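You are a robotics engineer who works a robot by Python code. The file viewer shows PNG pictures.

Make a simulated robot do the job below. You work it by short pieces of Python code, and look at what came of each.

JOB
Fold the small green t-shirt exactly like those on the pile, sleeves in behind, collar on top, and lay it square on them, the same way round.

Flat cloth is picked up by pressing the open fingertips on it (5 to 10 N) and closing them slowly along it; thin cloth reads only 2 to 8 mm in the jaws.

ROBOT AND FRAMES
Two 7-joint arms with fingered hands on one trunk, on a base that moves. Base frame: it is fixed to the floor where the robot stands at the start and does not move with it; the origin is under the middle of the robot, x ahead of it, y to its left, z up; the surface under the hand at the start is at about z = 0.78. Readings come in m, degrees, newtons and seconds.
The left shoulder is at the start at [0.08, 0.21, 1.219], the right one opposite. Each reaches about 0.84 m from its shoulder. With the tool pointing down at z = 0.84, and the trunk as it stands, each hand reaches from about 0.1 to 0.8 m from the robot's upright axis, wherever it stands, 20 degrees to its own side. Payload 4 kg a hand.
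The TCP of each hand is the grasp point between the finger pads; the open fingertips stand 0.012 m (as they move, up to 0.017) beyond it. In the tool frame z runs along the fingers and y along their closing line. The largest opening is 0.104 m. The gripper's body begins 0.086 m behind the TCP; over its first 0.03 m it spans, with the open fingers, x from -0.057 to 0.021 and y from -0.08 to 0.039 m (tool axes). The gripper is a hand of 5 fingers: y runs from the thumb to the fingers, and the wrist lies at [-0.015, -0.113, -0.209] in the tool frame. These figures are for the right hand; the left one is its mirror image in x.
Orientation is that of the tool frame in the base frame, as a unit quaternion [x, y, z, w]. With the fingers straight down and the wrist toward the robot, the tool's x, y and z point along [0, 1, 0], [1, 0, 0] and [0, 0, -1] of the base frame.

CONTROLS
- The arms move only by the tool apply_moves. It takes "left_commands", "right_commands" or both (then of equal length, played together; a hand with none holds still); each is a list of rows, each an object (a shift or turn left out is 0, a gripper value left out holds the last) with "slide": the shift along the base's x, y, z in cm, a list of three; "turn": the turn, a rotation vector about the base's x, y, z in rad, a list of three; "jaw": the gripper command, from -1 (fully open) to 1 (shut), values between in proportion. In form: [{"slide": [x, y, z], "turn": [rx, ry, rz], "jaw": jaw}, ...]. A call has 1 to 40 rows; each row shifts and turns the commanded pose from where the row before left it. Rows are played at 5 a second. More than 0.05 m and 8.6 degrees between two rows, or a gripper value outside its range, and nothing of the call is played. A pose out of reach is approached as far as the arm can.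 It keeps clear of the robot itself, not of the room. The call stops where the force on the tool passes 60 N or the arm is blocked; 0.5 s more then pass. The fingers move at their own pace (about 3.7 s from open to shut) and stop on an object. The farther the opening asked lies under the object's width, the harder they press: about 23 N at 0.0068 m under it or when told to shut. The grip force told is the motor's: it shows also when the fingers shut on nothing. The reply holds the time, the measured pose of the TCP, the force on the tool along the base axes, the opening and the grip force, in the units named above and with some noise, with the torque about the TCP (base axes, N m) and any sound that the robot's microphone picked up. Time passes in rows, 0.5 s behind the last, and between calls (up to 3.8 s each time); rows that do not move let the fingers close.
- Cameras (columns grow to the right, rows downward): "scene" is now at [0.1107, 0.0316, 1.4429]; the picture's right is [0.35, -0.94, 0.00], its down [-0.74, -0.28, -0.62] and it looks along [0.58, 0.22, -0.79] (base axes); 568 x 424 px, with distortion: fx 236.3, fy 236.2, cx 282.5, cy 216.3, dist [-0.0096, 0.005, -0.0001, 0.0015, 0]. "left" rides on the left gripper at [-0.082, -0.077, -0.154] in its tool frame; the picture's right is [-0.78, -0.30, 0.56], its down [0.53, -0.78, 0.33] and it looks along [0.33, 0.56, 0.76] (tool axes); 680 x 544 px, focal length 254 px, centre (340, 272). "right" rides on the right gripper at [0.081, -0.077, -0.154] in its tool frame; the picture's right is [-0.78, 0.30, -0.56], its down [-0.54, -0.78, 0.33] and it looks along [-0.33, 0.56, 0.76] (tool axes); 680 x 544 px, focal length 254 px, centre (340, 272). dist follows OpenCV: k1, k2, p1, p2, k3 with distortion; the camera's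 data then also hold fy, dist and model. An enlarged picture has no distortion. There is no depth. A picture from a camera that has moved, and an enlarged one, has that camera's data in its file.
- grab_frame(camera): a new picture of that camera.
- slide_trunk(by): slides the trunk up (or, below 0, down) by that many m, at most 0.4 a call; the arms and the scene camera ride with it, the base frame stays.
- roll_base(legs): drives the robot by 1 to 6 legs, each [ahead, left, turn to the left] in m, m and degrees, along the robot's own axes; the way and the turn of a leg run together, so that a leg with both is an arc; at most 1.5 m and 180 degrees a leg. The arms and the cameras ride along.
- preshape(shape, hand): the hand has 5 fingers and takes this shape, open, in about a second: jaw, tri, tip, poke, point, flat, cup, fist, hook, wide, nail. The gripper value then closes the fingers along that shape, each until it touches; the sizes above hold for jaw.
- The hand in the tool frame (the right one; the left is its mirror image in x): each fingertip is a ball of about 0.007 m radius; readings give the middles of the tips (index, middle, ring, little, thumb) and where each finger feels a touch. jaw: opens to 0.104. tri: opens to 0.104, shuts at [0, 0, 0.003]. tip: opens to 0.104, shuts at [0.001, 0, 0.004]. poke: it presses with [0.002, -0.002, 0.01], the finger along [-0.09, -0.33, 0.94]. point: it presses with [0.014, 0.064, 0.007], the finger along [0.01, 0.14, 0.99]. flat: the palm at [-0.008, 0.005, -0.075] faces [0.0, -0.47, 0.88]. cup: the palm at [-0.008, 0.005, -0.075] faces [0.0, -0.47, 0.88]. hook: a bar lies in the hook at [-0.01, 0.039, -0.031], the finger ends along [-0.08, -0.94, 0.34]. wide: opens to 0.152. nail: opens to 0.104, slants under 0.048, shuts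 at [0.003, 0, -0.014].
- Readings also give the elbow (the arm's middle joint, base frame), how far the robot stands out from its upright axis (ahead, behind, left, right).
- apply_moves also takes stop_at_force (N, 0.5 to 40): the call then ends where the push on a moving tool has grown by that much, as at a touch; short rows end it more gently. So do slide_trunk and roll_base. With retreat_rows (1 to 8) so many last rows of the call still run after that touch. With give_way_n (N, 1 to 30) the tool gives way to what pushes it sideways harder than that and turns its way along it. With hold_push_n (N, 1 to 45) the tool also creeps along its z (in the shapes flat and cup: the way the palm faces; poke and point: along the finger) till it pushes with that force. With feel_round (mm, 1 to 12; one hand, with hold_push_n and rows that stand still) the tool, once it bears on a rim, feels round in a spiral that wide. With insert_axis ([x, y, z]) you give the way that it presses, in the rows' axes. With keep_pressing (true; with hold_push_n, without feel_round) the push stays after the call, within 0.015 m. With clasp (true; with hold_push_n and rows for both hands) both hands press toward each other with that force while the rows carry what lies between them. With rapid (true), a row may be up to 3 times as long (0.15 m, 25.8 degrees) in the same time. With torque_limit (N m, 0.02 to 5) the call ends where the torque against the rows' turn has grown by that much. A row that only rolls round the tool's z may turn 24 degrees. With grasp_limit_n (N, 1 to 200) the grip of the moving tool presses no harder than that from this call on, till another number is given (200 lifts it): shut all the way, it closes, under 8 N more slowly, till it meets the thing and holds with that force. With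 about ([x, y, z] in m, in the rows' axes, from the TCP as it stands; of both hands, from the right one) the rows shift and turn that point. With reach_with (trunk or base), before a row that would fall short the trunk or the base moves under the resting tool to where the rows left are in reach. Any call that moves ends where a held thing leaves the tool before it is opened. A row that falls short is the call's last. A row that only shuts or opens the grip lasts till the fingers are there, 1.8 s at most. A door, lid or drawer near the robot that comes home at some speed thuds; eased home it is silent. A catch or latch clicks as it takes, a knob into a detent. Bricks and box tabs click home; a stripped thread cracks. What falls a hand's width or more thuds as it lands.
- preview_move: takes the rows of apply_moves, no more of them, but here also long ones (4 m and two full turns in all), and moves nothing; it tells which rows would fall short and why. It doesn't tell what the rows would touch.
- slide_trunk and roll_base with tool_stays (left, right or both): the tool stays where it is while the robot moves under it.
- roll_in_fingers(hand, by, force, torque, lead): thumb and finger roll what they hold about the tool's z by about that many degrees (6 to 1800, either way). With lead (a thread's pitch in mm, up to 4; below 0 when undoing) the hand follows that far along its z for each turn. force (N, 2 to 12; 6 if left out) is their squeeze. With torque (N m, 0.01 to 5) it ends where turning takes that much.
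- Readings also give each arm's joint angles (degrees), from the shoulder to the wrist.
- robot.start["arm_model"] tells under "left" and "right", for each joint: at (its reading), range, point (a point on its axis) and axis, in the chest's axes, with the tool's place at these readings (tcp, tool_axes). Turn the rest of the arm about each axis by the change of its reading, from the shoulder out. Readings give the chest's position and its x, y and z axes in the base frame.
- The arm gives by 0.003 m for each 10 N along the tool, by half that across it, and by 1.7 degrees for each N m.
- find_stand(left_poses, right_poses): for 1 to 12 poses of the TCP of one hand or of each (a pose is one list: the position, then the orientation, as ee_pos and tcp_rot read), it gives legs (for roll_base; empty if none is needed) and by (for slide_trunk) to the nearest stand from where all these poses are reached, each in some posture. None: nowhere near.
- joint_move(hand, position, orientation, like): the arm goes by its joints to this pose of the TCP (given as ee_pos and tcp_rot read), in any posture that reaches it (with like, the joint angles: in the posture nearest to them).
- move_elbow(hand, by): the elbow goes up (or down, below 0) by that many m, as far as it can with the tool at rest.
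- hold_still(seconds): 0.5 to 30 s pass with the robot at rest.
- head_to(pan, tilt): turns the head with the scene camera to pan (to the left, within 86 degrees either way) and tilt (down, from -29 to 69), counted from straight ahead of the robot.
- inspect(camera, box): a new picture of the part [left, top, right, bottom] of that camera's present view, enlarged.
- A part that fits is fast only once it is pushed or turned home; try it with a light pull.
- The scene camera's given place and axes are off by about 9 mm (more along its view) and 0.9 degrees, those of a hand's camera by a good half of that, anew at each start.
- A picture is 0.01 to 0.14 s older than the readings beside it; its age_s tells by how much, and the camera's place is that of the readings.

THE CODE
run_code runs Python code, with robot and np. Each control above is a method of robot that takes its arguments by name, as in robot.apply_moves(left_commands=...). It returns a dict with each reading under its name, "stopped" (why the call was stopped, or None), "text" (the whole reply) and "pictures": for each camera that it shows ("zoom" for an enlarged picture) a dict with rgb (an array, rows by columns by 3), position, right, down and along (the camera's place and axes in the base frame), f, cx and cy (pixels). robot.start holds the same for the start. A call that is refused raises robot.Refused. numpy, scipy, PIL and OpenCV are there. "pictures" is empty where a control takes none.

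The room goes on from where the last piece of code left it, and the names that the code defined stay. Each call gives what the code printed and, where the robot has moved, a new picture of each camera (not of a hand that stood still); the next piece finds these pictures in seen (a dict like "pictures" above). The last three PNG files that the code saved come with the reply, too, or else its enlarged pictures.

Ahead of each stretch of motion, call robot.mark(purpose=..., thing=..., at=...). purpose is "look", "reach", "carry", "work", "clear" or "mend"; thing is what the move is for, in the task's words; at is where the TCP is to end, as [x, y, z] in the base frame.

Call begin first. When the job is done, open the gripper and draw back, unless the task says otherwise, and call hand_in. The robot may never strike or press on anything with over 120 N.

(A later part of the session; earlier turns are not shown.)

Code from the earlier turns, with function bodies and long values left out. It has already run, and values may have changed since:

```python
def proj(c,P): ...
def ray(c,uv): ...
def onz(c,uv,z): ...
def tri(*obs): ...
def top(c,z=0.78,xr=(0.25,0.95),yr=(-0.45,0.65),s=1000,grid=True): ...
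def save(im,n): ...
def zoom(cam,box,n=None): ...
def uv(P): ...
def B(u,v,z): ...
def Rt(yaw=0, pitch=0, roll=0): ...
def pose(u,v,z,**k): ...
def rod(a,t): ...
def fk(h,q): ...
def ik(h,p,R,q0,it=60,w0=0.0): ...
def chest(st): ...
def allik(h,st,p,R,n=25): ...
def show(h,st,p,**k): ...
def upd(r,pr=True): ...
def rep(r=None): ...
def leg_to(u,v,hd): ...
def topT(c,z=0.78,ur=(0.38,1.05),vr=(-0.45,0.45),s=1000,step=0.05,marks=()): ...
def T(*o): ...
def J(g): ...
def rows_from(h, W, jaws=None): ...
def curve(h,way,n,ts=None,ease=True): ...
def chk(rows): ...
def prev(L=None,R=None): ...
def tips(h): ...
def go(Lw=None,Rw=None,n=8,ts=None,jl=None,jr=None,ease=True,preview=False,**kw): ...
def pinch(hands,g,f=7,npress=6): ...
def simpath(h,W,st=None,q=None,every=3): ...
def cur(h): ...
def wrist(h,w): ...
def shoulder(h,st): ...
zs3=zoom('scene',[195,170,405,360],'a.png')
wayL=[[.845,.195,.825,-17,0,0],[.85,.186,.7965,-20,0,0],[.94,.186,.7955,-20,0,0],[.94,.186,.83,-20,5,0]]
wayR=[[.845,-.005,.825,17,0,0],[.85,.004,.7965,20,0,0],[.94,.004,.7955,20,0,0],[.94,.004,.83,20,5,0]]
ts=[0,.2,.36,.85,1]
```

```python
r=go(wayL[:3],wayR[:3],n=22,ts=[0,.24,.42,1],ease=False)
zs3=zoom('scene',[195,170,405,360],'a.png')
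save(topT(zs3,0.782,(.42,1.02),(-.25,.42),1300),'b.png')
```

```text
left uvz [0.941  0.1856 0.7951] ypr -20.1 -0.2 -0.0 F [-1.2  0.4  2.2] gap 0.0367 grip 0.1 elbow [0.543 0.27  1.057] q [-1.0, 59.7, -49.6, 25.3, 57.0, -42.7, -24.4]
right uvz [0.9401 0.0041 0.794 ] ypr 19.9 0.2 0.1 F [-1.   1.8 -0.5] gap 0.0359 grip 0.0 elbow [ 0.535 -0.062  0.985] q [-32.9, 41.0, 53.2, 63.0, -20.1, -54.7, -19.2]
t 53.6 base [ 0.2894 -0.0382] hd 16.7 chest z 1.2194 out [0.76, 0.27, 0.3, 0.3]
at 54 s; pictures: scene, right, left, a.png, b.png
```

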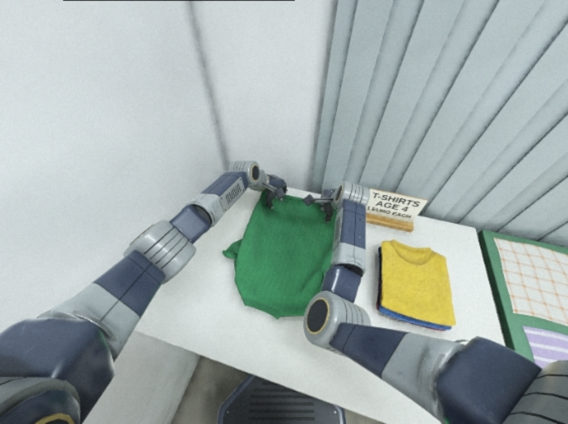

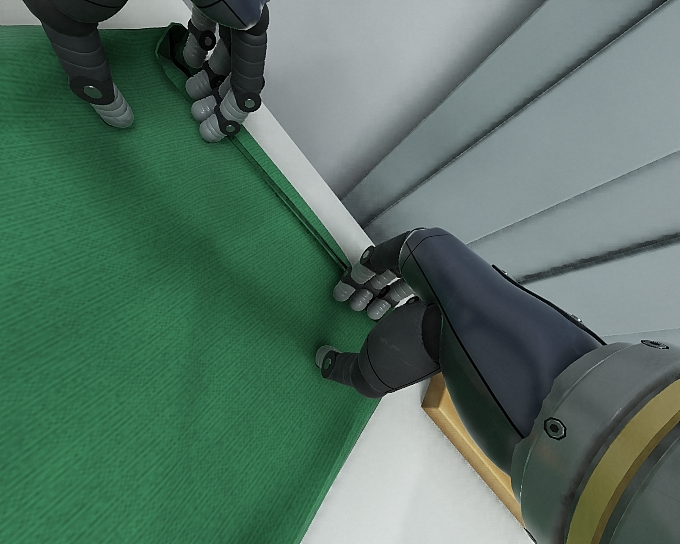

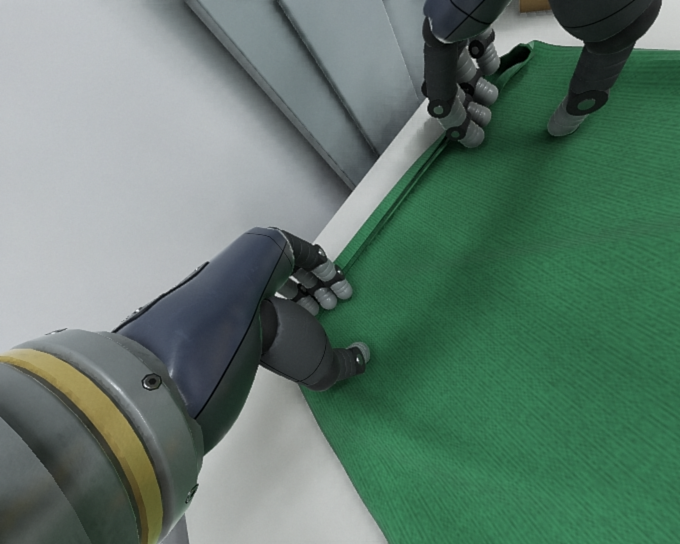

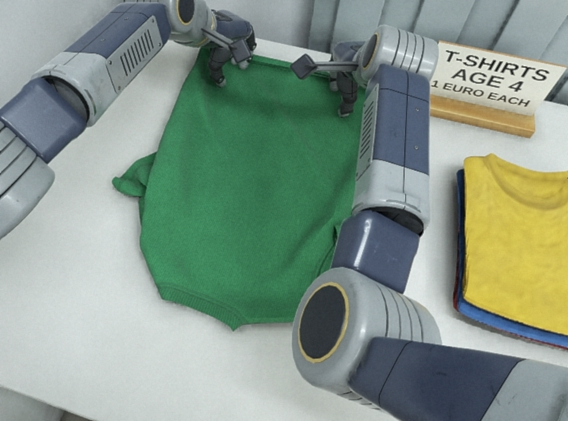

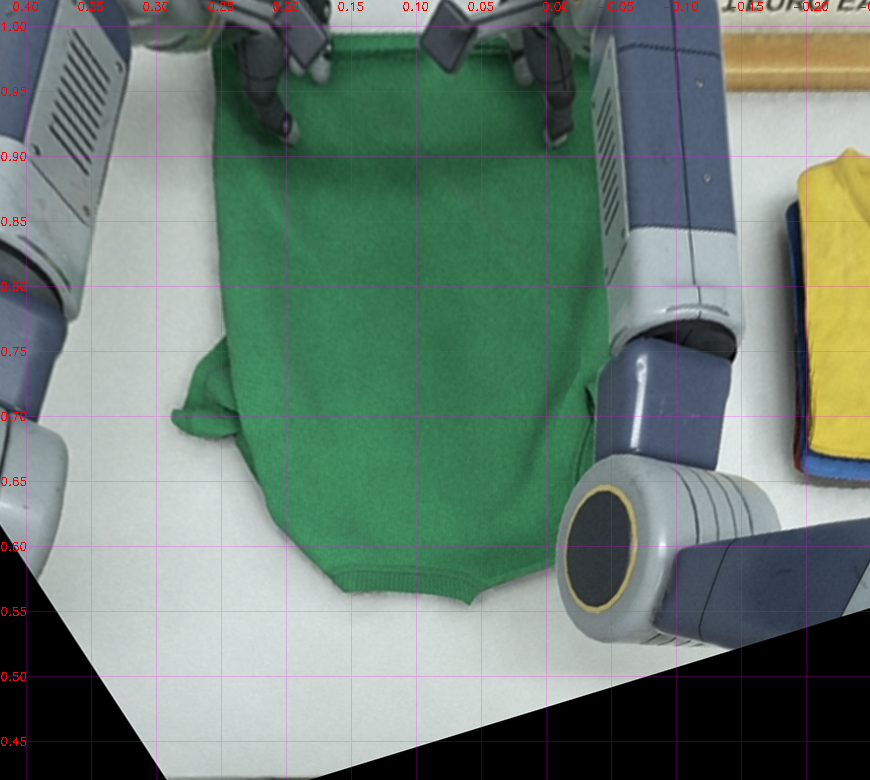

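```python
def seq(h,W,gs): return rows_from(h,W,[J(g) for g in gs])
gs=[.036]*3+list(np.linspace(.042,.096,10))+[.096]*2
def prof(u,v,yaw):
    W=[]
    for i,g in enumerate(gs):
        p=np.degrees(np.arcsin(0.0068/(g+0.014)))*min(1,(i+1)/2)
        W.append([u,v,.7937,yaw,p,0])
    return W
r=upd(robot.apply_moves(left_commands=seq('left',prof(.94,.186,-20),gs),right_commands=seq('right',prof(.94,.004,20),gs)))
zs3=zoom('scene',[195,170,405,360],'a.png')
```

```text
left uvz [0.9394 0.1862 0.7943] ypr -19.7 3.6 0.2 F [-1.2  0.7  5.8] gap 0.0924 grip 0.0 elbow [0.527 0.279 1.042] q [2.1, 56.2, -49.6, 31.2, 55.2, -39.8, -23.3]
right uvz [0.9393 0.0041 0.7941] ypr 19.7 3.6 0.3 F [0.6 1.6 1.6] gap 0.0932 grip 0.0 elbow [ 0.524 -0.068  0.977] q [-34.5, 38.3, 53.4, 65.5, -17.0, -51.6, -19.5]
t 57.2 base [ 0.2894 -0.0382] hd 16.7 chest z 1.2194 out [0.77, 0.27, 0.31, 0.3]
at 58 s; pictures: scene, right, left, a.png
```

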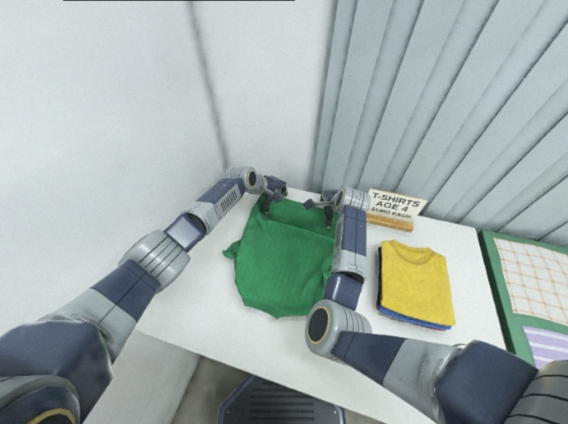

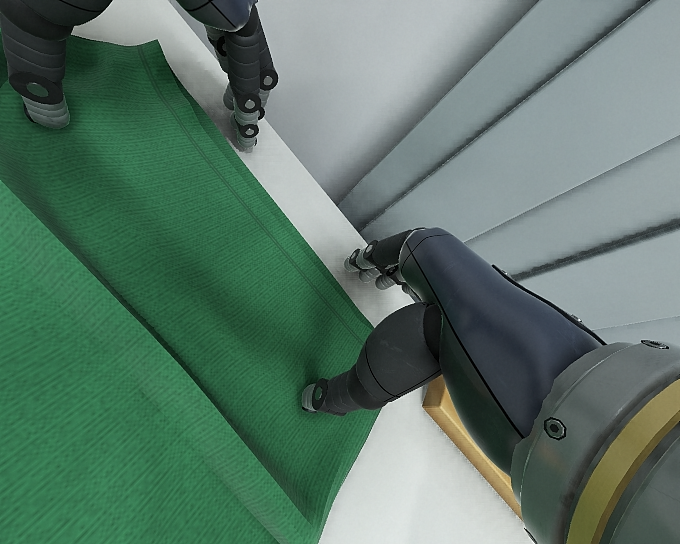

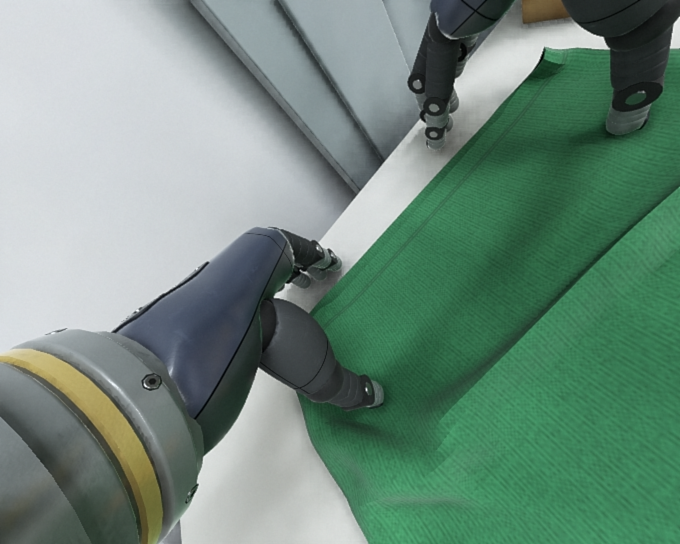

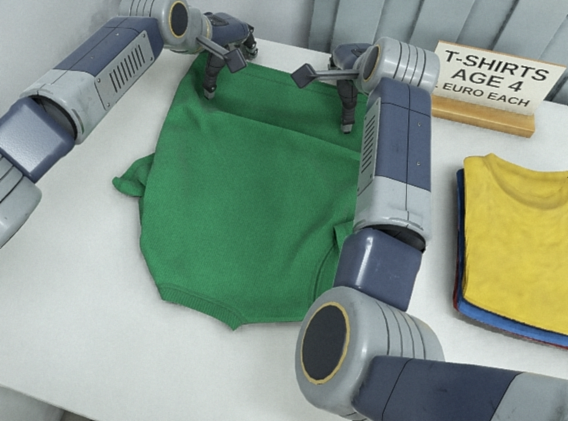

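```python
robot.mark(purpose='reach',thing='green t-shirt, sleeves',at=B(.69,.27,.80).tolist())
wayL=[[.925,.19,.835,-18,4,0],[.80,.235,.875,-8,2,0],[.67,.265,.875,0,0,0]]
wayR=[[.925,0,.835,18,4,0],[.80,-.04,.875,8,2,0],[.65,-.085,.875,0,0,0]]
ts=[0,.22,.58,1]
simpath('left',curve('left',wayL,15,ts),every=5)
r=go(wayL,wayR,n=15,ts=ts,jl=[None]*3+[J(.035)]*12,jr=[None]*3+[J(.035)]*12)
zs3=zoom('scene',[195,170,405,360],'a.png')
save(topT(zs3,0.782,(.42,1.02),(-.25,.42),1300),'b.png')
```

```text
left [  0.914   0.194   0.844 -16.993   3.897   0.   ] q [ 11.  53. -53.  51.  46. -49. -10.] elb [0.5  0.31 1.03] wr [0.8  0.25 1.04] e 0.0000
left [ 0.755  0.247  0.875 -4.942  1.293  0.   ] q [ 42.  32. -61.  96.  27. -72.   4.] elb [0.37 0.32 0.96] wr [0.64 0.27 1.08] e 0.0000
left [ 0.67   0.265  0.875  0.    -0.     0.   ] q [ 62.  15. -66. 112.  20. -81.  -5.] elb [0.3  0.26 0.93] wr [0.56 0.28 1.08] e 0.0000
left uvz [0.6697 0.265  0.8747] ypr -0.6 0.1 -0.2 F [-1.   2.   2.7] gap 0.0347 grip 0.1 elbow [0.296 0.266 0.93 ] q [64.8, 16.5, -69.6, 112.5, 20.9, -80.1, -4.8]
right uvz [ 0.6499 -0.0848  0.8751] ypr 0.1 0.1 -0.3 F [ 2.3 -0.3 -1.2] gap 0.0343 grip 0.0 elbow [ 0.438 -0.35   0.95 ] q [-83.8, -23.6, 42.4, 131.7, -17.2, -95.8, 58.6]
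t 61.2 base [ 0.2894 -0.0382] hd 16.7 chest z 1.2192 out [0.52, 0.27, 0.35, 0.41]
at 61 s; pictures: scene, right, left, a.png, b.png
```

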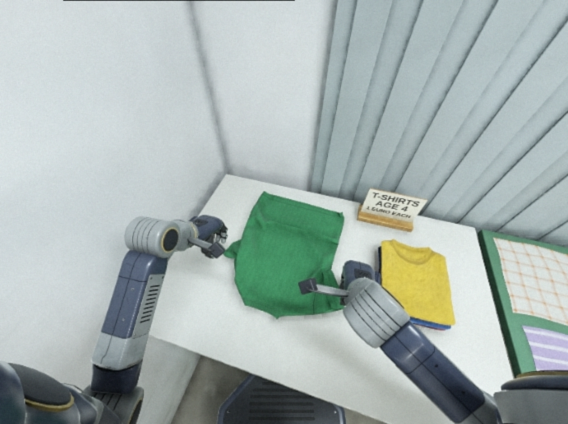

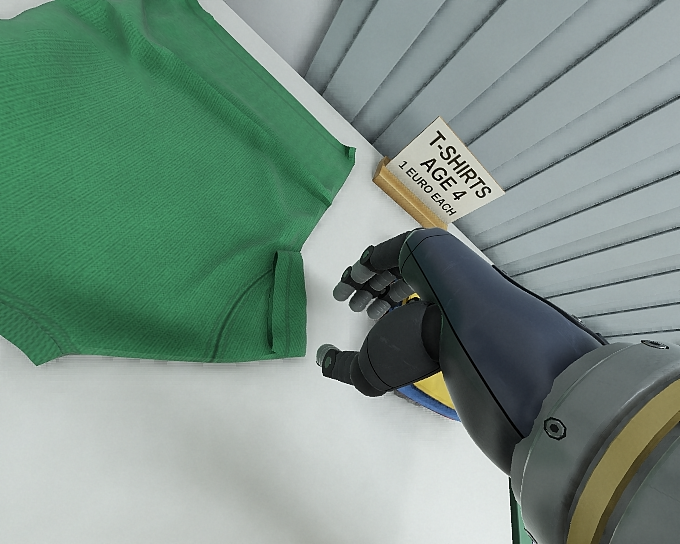

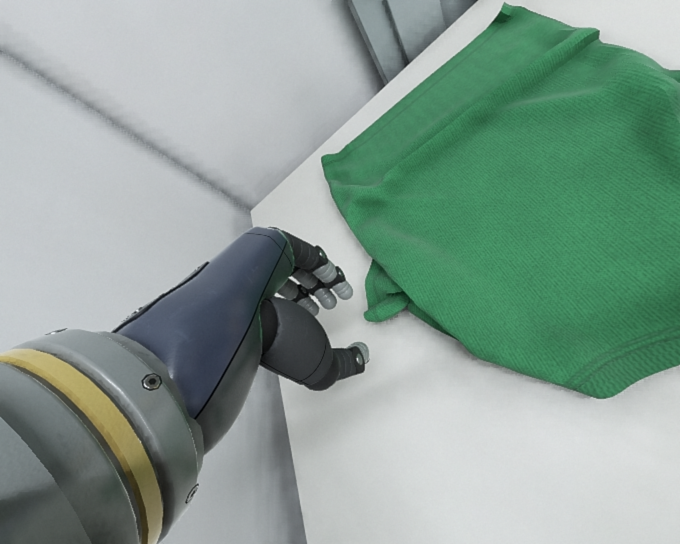

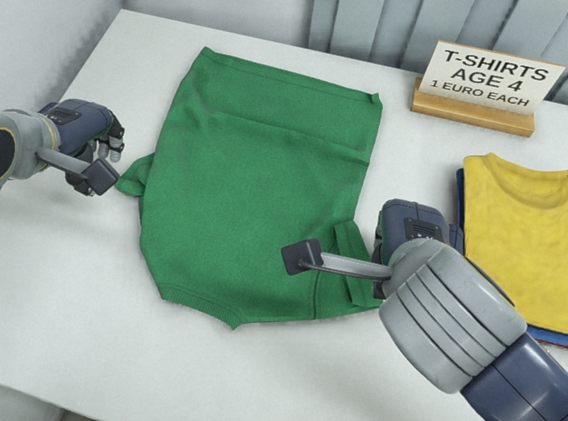

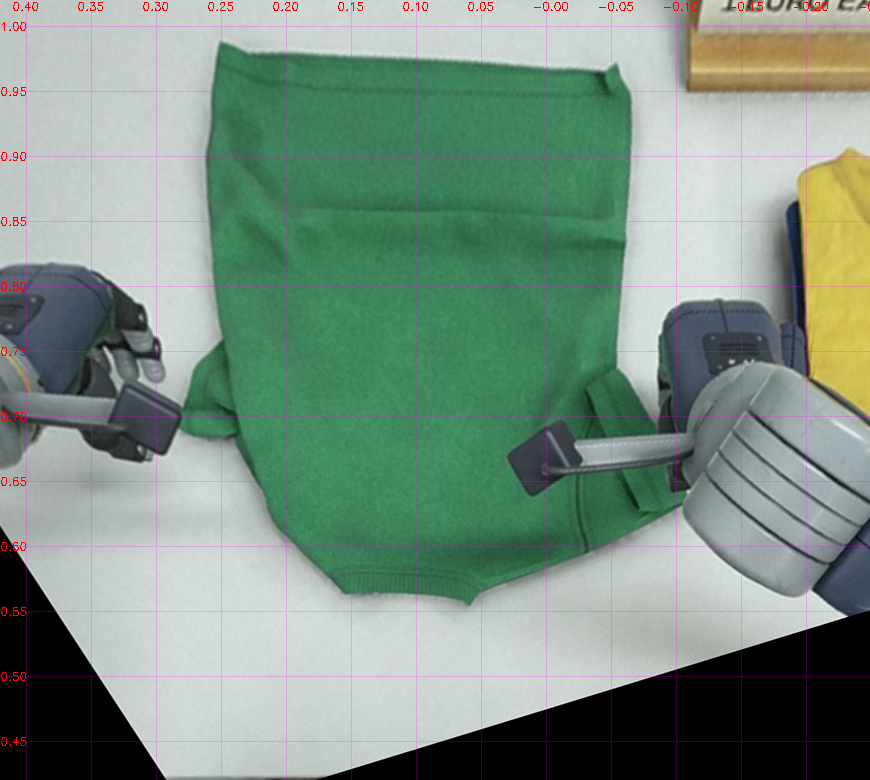

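```python
za=zoom('left',[350,235,510,385],'a.png')
zb=zoom('right',[200,230,340,375],'b.png')
save(np.hstack([topT(za,0.786,(.58,.80),(.14,.34),2500,0.02),topT(zb,0.786,(.58,.80),(-.16,.04),2500,0.02)]),'c.png')
```

```text
at 61 s; pictures: a.png, b.png, c.png
```

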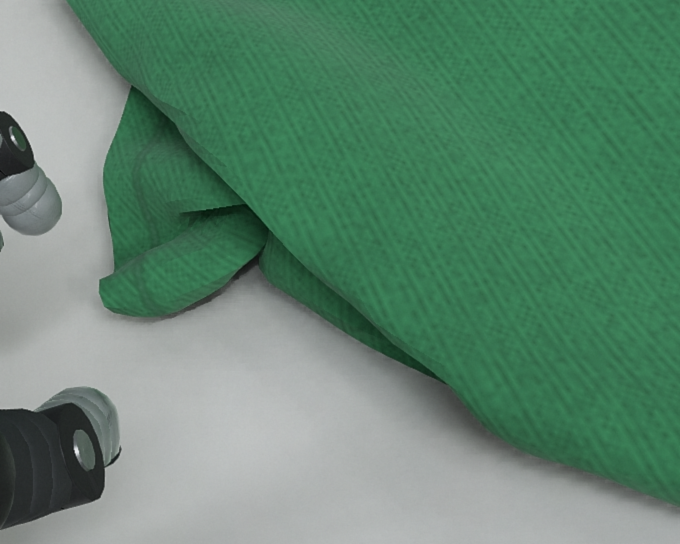

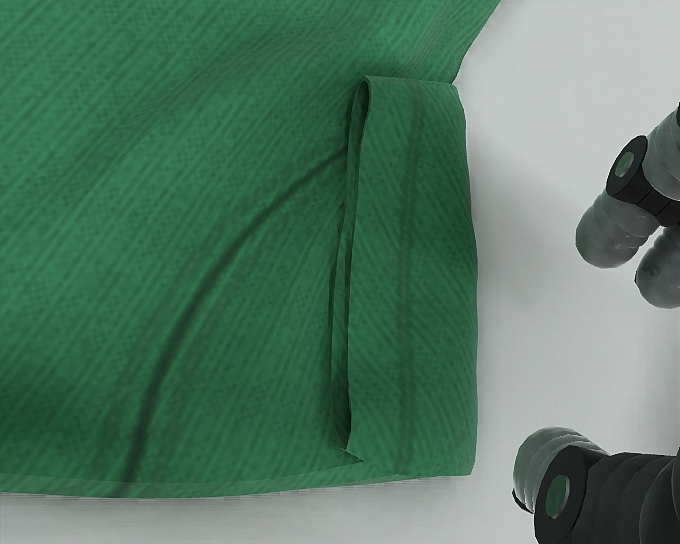

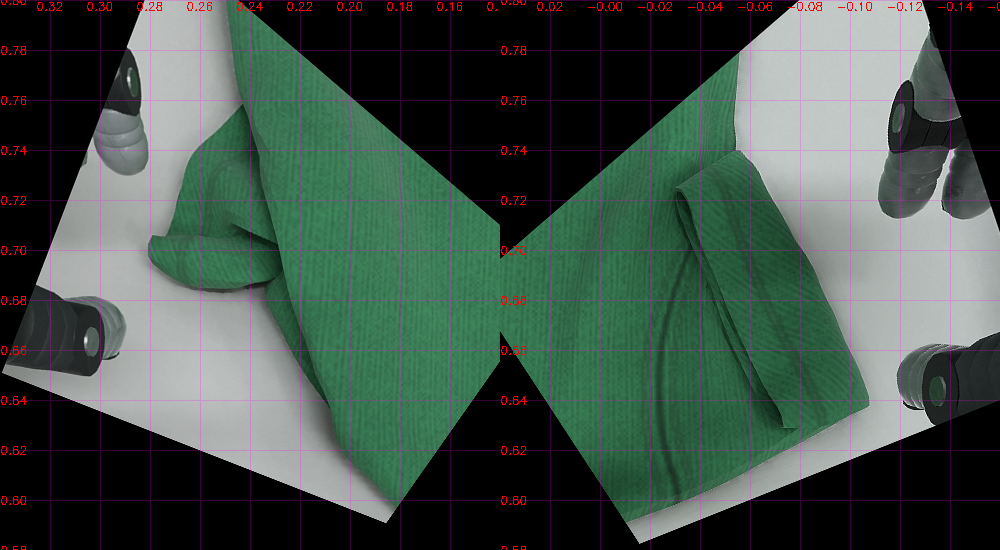

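```python
robot.mark(purpose='reach',thing='green t-shirt, sleeves',at=B(.70,.26,.795).tolist())
go([[.697,.261,.83,0,0,0],[.700,.260,.800,0,0,0]],[[.676,-.066,.83,22,0,0],[.680,-.064,.802,26,0,0]],n=9,ts=[0,.62,1],jl=J(.042),jr=J(.055))
gs=list(np.arange(.038,0.003,-0.004))+[0,0,0]
rowsL=[{'jaw':J(.042)}]*5+[{'jaw':J(x)} for x in gs]
r=upd(robot.apply_moves(left_commands=rowsL,right_commands=[{}]*len(rowsL),hold_push_n=6))
za=zoom('left',[290,250,450,380],'a.png'); zb=zoom('right',[240,240,420,390],'b.png')
```

```text
left uvz [0.6996 0.2598 0.8001] ypr 0.3 -0.1 0.2 F [-0.6  2.4  3.3] gap 0.0406 grip 0.0 elbow [0.298 0.249 0.926] q [61.6, 13.1, -70.7, 98.5, 15.9, -65.8, -5.7]
right uvz [ 0.68   -0.0643  0.8021] ypr 26.0 -0.3 0.0 F [0.7 2.7 2.1] gap 0.053 grip 0.1 elbow [ 0.448 -0.393  0.977] q [-84.7, -33.6, 46.9, 117.9, 1.1, -63.7, 40.1]
t 63.4 base [ 0.2894 -0.0382] hd 16.7 chest z 1.2196 out [0.55, 0.27, 0.33, 0.46]
left uvz [0.7    0.2595 0.7924] ypr 0.3 0.2 0.1 F [-0.5  2.8  7.3] gap 0.0086 grip 23.2 elbow [0.295 0.243 0.925] q [62.3, 11.9, -70.7, 97.3, 15.7, -64.0, -7.1]
right uvz [ 0.6802 -0.0635  0.7948] ypr 26.0 -0.1 -0.0 F [-1.5  2.4  4.3] gap 0.055 grip 0.0 elbow [ 0.446 -0.392  0.977] q [-84.2, -33.3, 46.1, 116.5, 0.4, -62.2, 40.4]
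t 69.1 base [ 0.2894 -0.0382] hd 16.7 chest z 1.2196 out [0.54, 0.27, 0.32, 0.46]
at 69 s; pictures: scene, right, left, a.png, b.png
```

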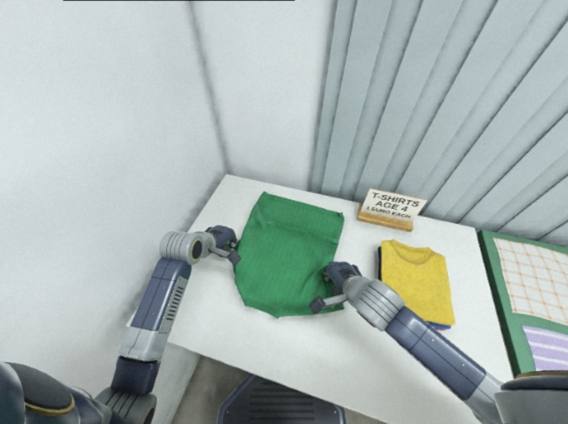

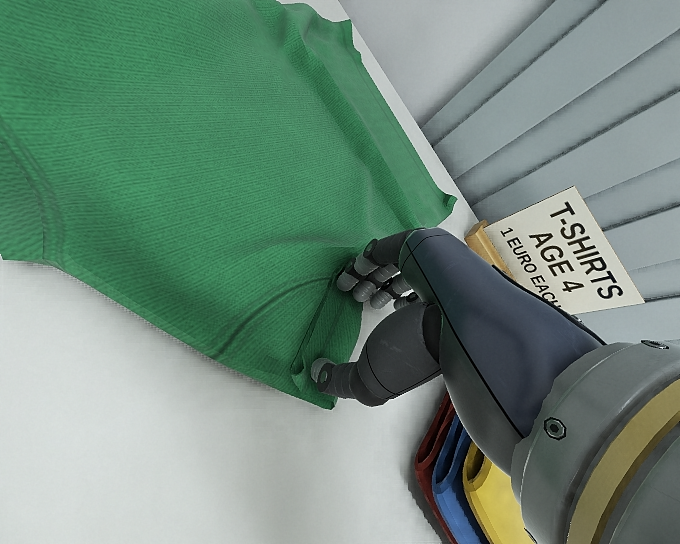

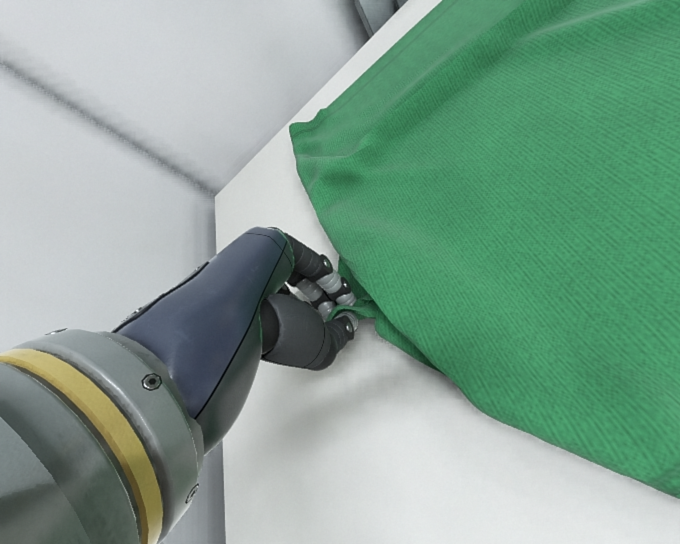

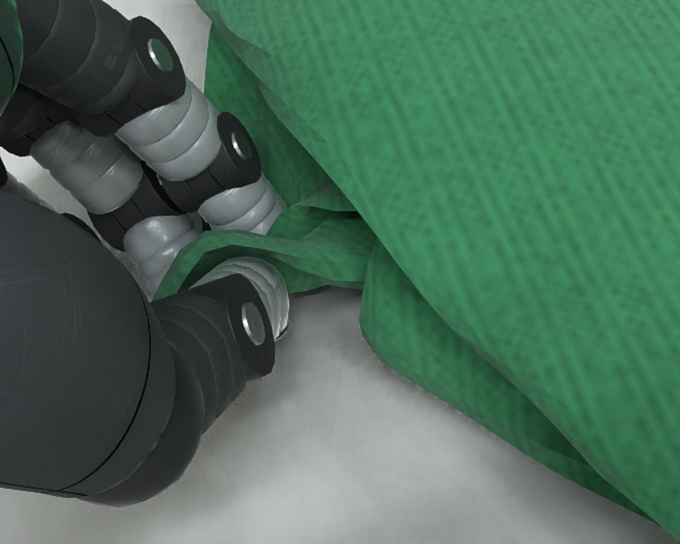

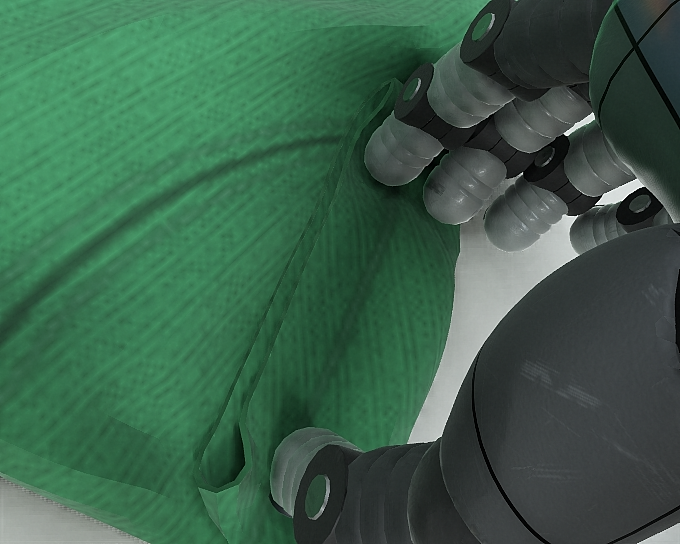

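```python
robot.mark(purpose='mend',thing='green t-shirt, draw the sleeves out',at=B(.683,.33,.812).tolist())
r=go([[.696,.28,.812,0,0,0],[.683,.33,.812,0,0,0]],None,n=10,ts=[0,.35,1])
zs3=zoom('scene',[180,170,400,360],'a.png')
save(topT(zs3,0.782,(.42,1.02),(-.25,.42),1300),'b.png')
```

```text
left uvz [0.6824 0.3307 0.8103] ypr -0.3 0.0 0.2 F [-0.9  0.2  2.1] gap 0.0059 grip 22.8 elbow [0.292 0.267 0.93 ] q [68.5, 16.9, -65.5, 97.0, 26.9, -68.3, -18.1]
right uvz [ 0.6802 -0.0632  0.795 ] ypr 26.0 -0.0 0.0 F [-1.4  2.6  5.3] gap 0.0554 grip 0.0 elbow [ 0.446 -0.393  0.977] q [-84.0, -33.5, 45.8, 116.6, 0.2, -62.0, 40.6]
t 71.6 base [ 0.2894 -0.0382] hd 16.7 chest z 1.2197 out [0.54, 0.27, 0.35, 0.46]
at 72 s; pictures: scene, left, a.png, b.png
```

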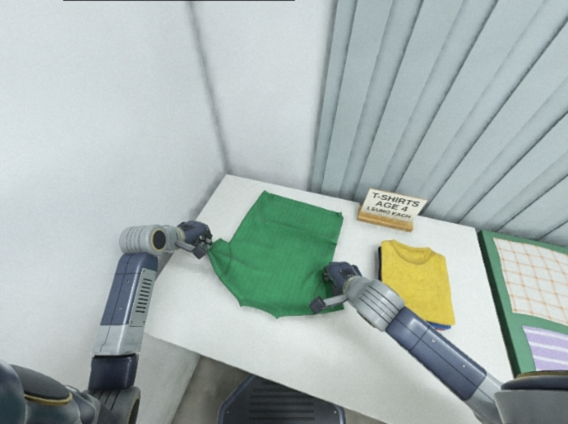

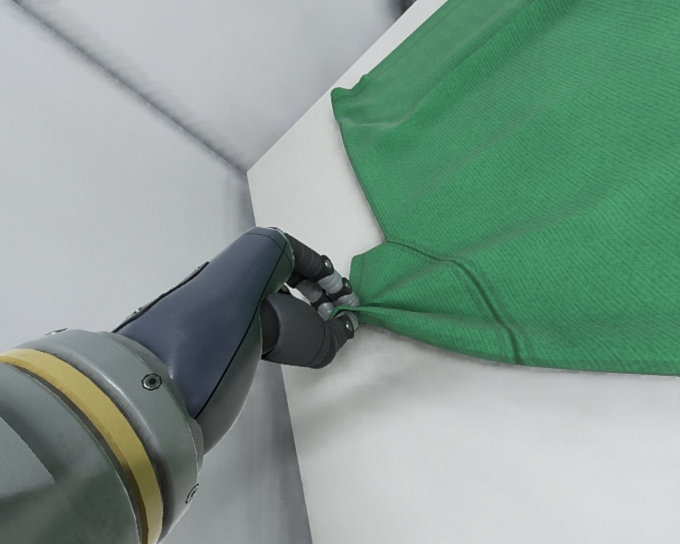

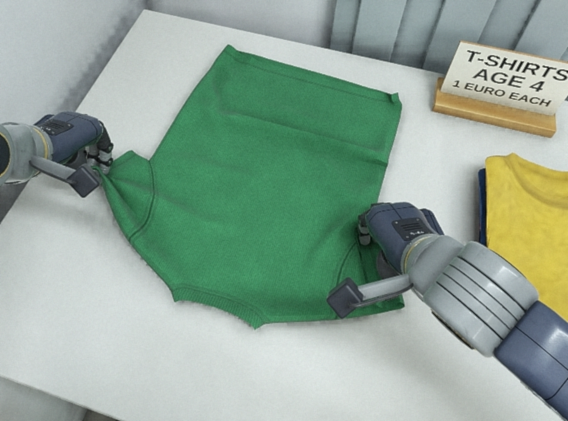

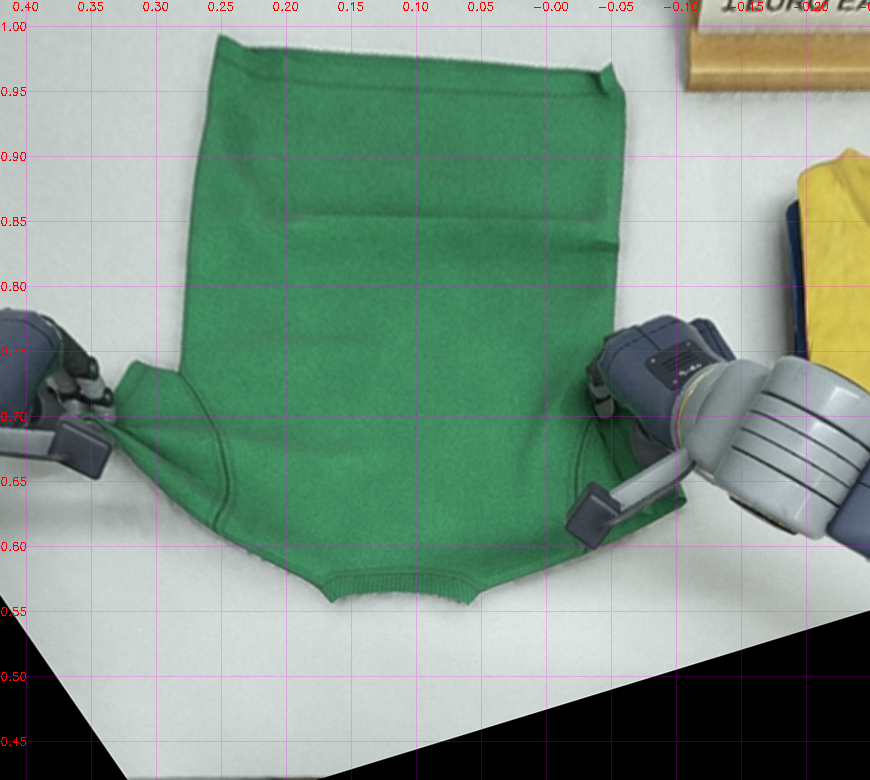

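```python
robot.mark(purpose='mend',thing='green t-shirt, draw it back straight',at=B(.598,.313,.81).tolist())
wayL=[[.598,.313,.808,0,0,0]]; wayR=[[.607,-.088,.7952,26,0,0]]
simpath('right',curve('right',wayR,12),every=6)
go(wayL,wayR,n=12,preview=True)
r=go(wayL,wayR,n=12)
zs3=zoom('scene',[170,185,390,375],'a.png')
save(topT(zs3,0.782,(.42,1.02),(-.25,.42),1300),'b.png')
```

```text
right [ 0.644 -0.076  0.795 25.98   0.     0.   ] q [-79. -38.  35. 121.  -6. -61.  48.] elb [ 0.44 -0.42  0.99] wr [ 0.55 -0.14  1.  ] e 0.0000
right [ 0.607 -0.088  0.795 26.     0.     0.   ] q [-75. -44.  24. 125. -13. -60.  55.] elb [ 0.42 -0.44  1.01] wr [ 0.51 -0.15  1.  ] e 0.0001
L (np.float64(0.98), np.float64(0.0))
R (np.float64(0.88), np.float64(0.0))
every row is in reach
left uvz [0.5985 0.3126 0.8074] ypr 0.3 -0.3 -0.1 F [-0.2  1.8  2.6] gap 0.0059 grip 22.7 elbow [0.308 0.1   0.931] q [87.5, -14.2, -56.7, 111.2, 16.1, -79.3, -50.4]
right uvz [ 0.6071 -0.0882  0.7947] ypr 26.0 -0.1 -0.0 F [1.5 2.1 4.3] gap 0.0542 grip 0.2 elbow [ 0.42  -0.438  1.016] q [-73.3, -43.9, 23.5, 125.3, -13.5, -59.8, 54.8]
t 74.6 base [ 0.2894 -0.0382] hd 16.7 chest z 1.2195 out [0.45, 0.27, 0.35, 0.49]
at 75 s; pictures: scene, right, left, a.png, b.png
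```

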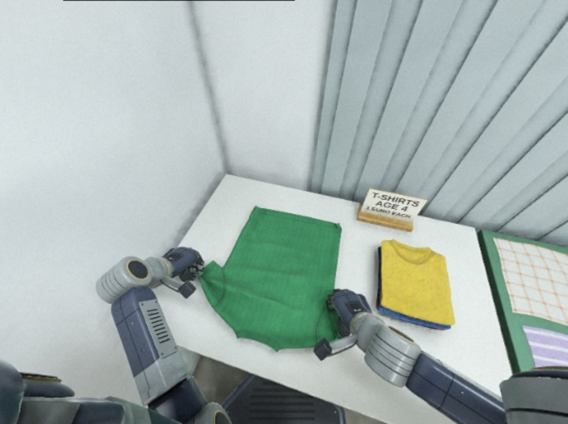

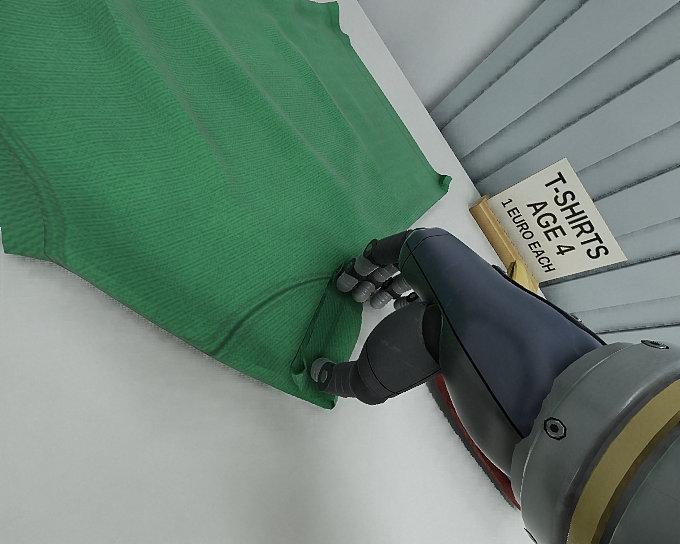

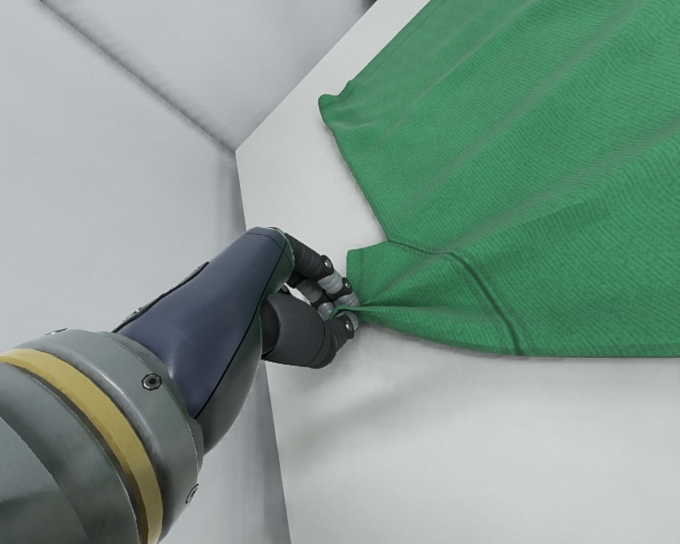

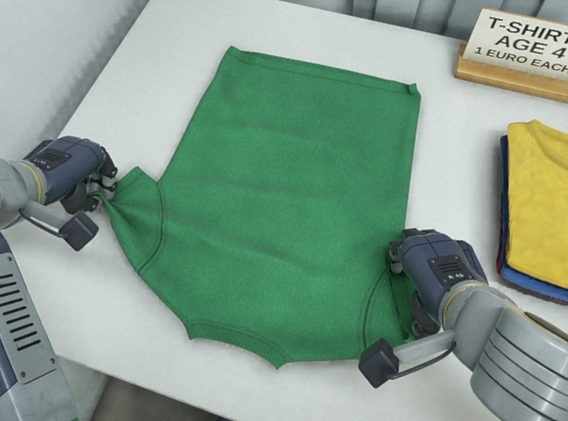

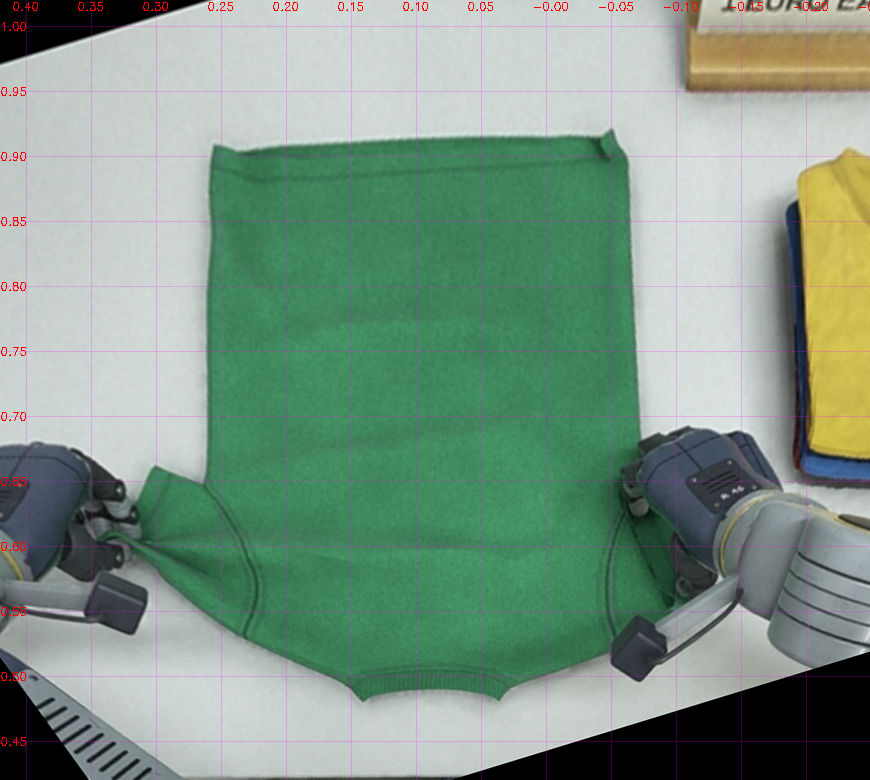

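```python
robot.mark(purpose='mend',thing='green t-shirt, unfold the right cuff',at=B(.622,-.135,.795).tolist())
r=go(None,[[.609,-.095,.7958,26,0,0],[.622,-.135,.7952,26,0,0]],n=10,ts=[0,.25,1])
zs3=zoom('scene',[170,185,390,375],'a.png'); zb=zoom('right',[220,230,420,420],'b.png')
```

```text
left uvz [0.5986 0.3122 0.8075] ypr 0.3 -0.3 -0.1 F [-0.3  0.8  2.4] gap 0.0059 grip 22.8 elbow [0.308 0.1   0.931] q [87.5, -14.1, -56.7, 111.2, 16.1, -79.4, -50.3]
right uvz [ 0.6218 -0.1351  0.7951] ypr 26.1 0.0 0.3 F [-0.4  3.3  1.9] gap 0.0554 grip 0.1 elbow [ 0.411 -0.471  1.061] q [-71.7, -54.8, 28.1, 125.9, -6.6, -49.5, 53.9]
t 77.2 base [ 0.2894 -0.0382] hd 16.7 chest z 1.2192 out [0.45, 0.27, 0.35, 0.52]
at 77 s; pictures: scene, right, a.png, b.png
```

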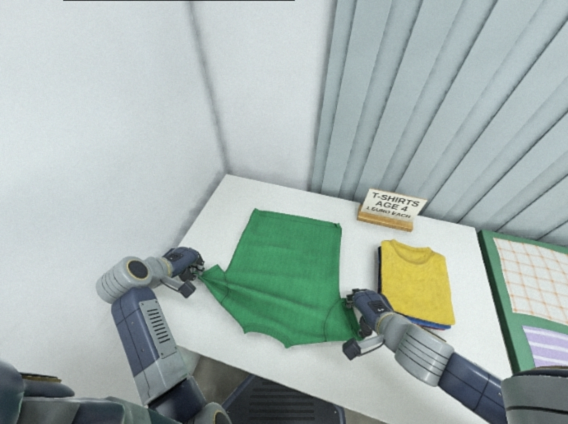

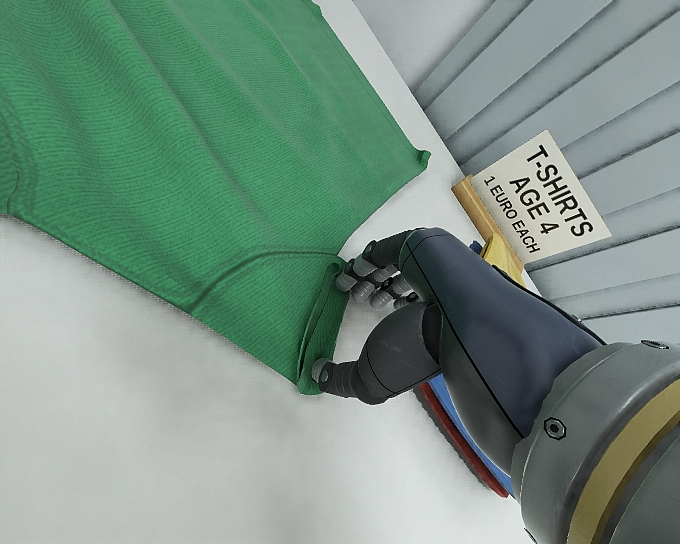

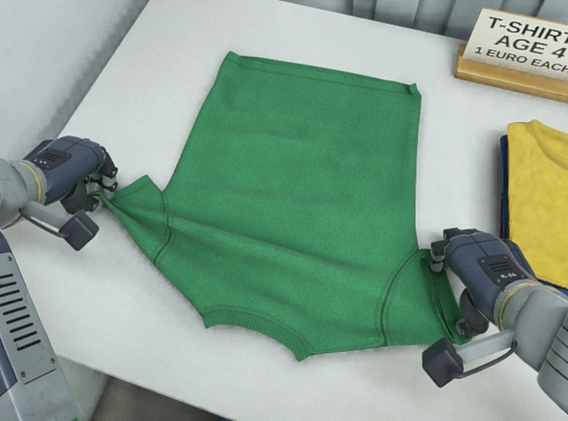

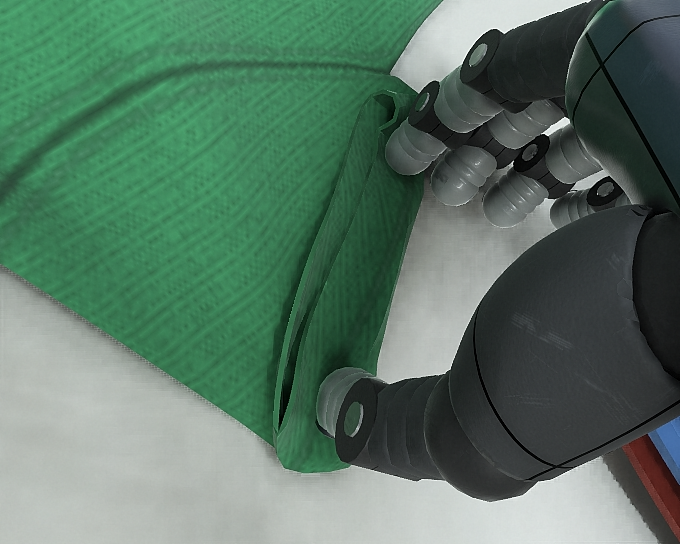

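```python
r=go([[.598,.338,.806,0,0,0]],[[.62,-.138,.7945,26,0,0]],n=7)
zs3=zoom('scene',[170,185,390,375],'a.png'); zb=zoom('right',[220,230,420,420],'b.png')
```

```text
left uvz [0.598  0.3395 0.8063] ypr -0.3 -0.1 0.1 F [-1.4  0.3  0.9] gap 0.0059 grip 23.3 elbow [0.301 0.135 0.923] q [89.0, -7.2, -57.8, 108.1, 21.6, -79.6, -49.0]
right uvz [ 0.6198 -0.1389  0.7921] ypr 26.0 -0.0 0.1 F [-0.4  1.   2.1] gap 0.0554 grip 0.1 elbow [ 0.407 -0.472  1.063] q [-70.8, -55.3, 27.1, 125.6, -7.4, -48.7, 54.2]
t 79.2 base [ 0.2894 -0.0382] hd 16.7 chest z 1.2191 out [0.46, 0.27, 0.37, 0.53]
at 80 s; pictures: scene, right, left, a.png, b.png
```

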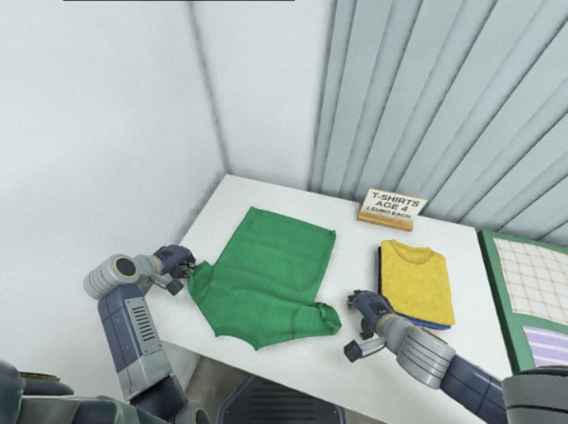

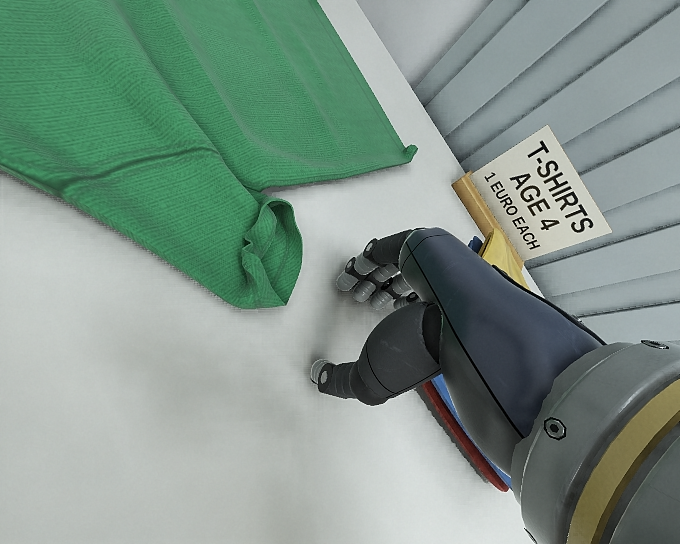

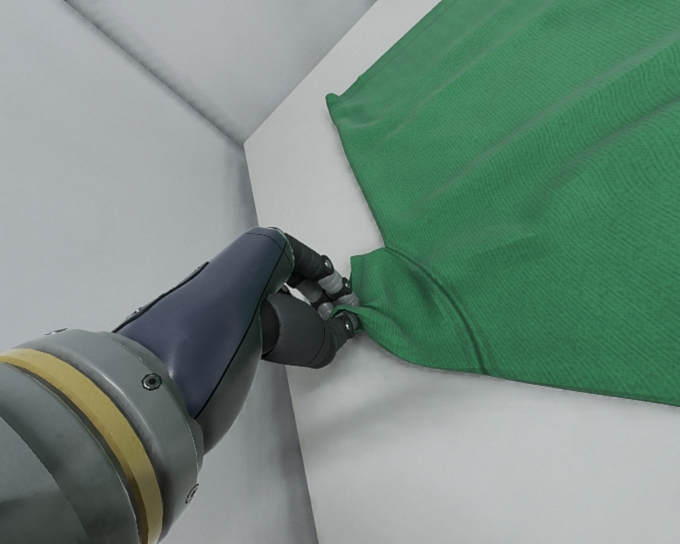

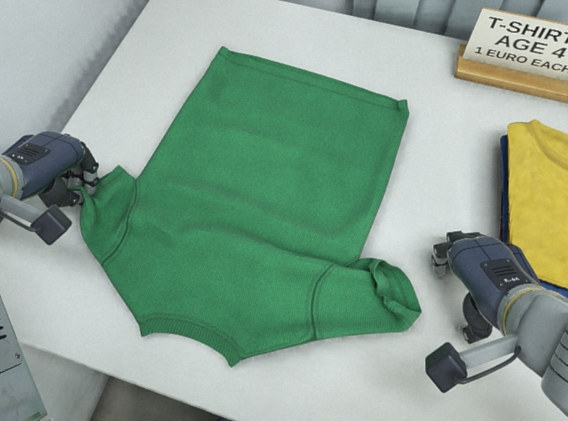

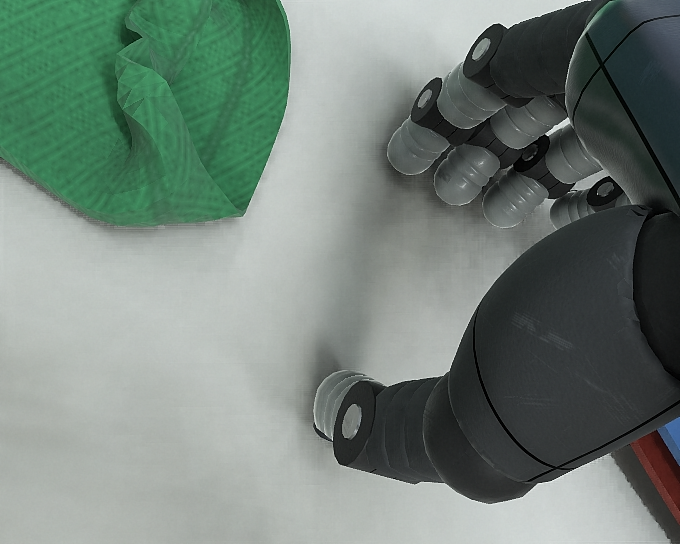

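```python
save(topT(zs3,0.782,(.42,1.02),(-.25,.42),1300),'a.png')
zb=zoom('right',[120,120,320,320],'b.png')
```

```text
at 80 s; pictures: a.png, b.png
```

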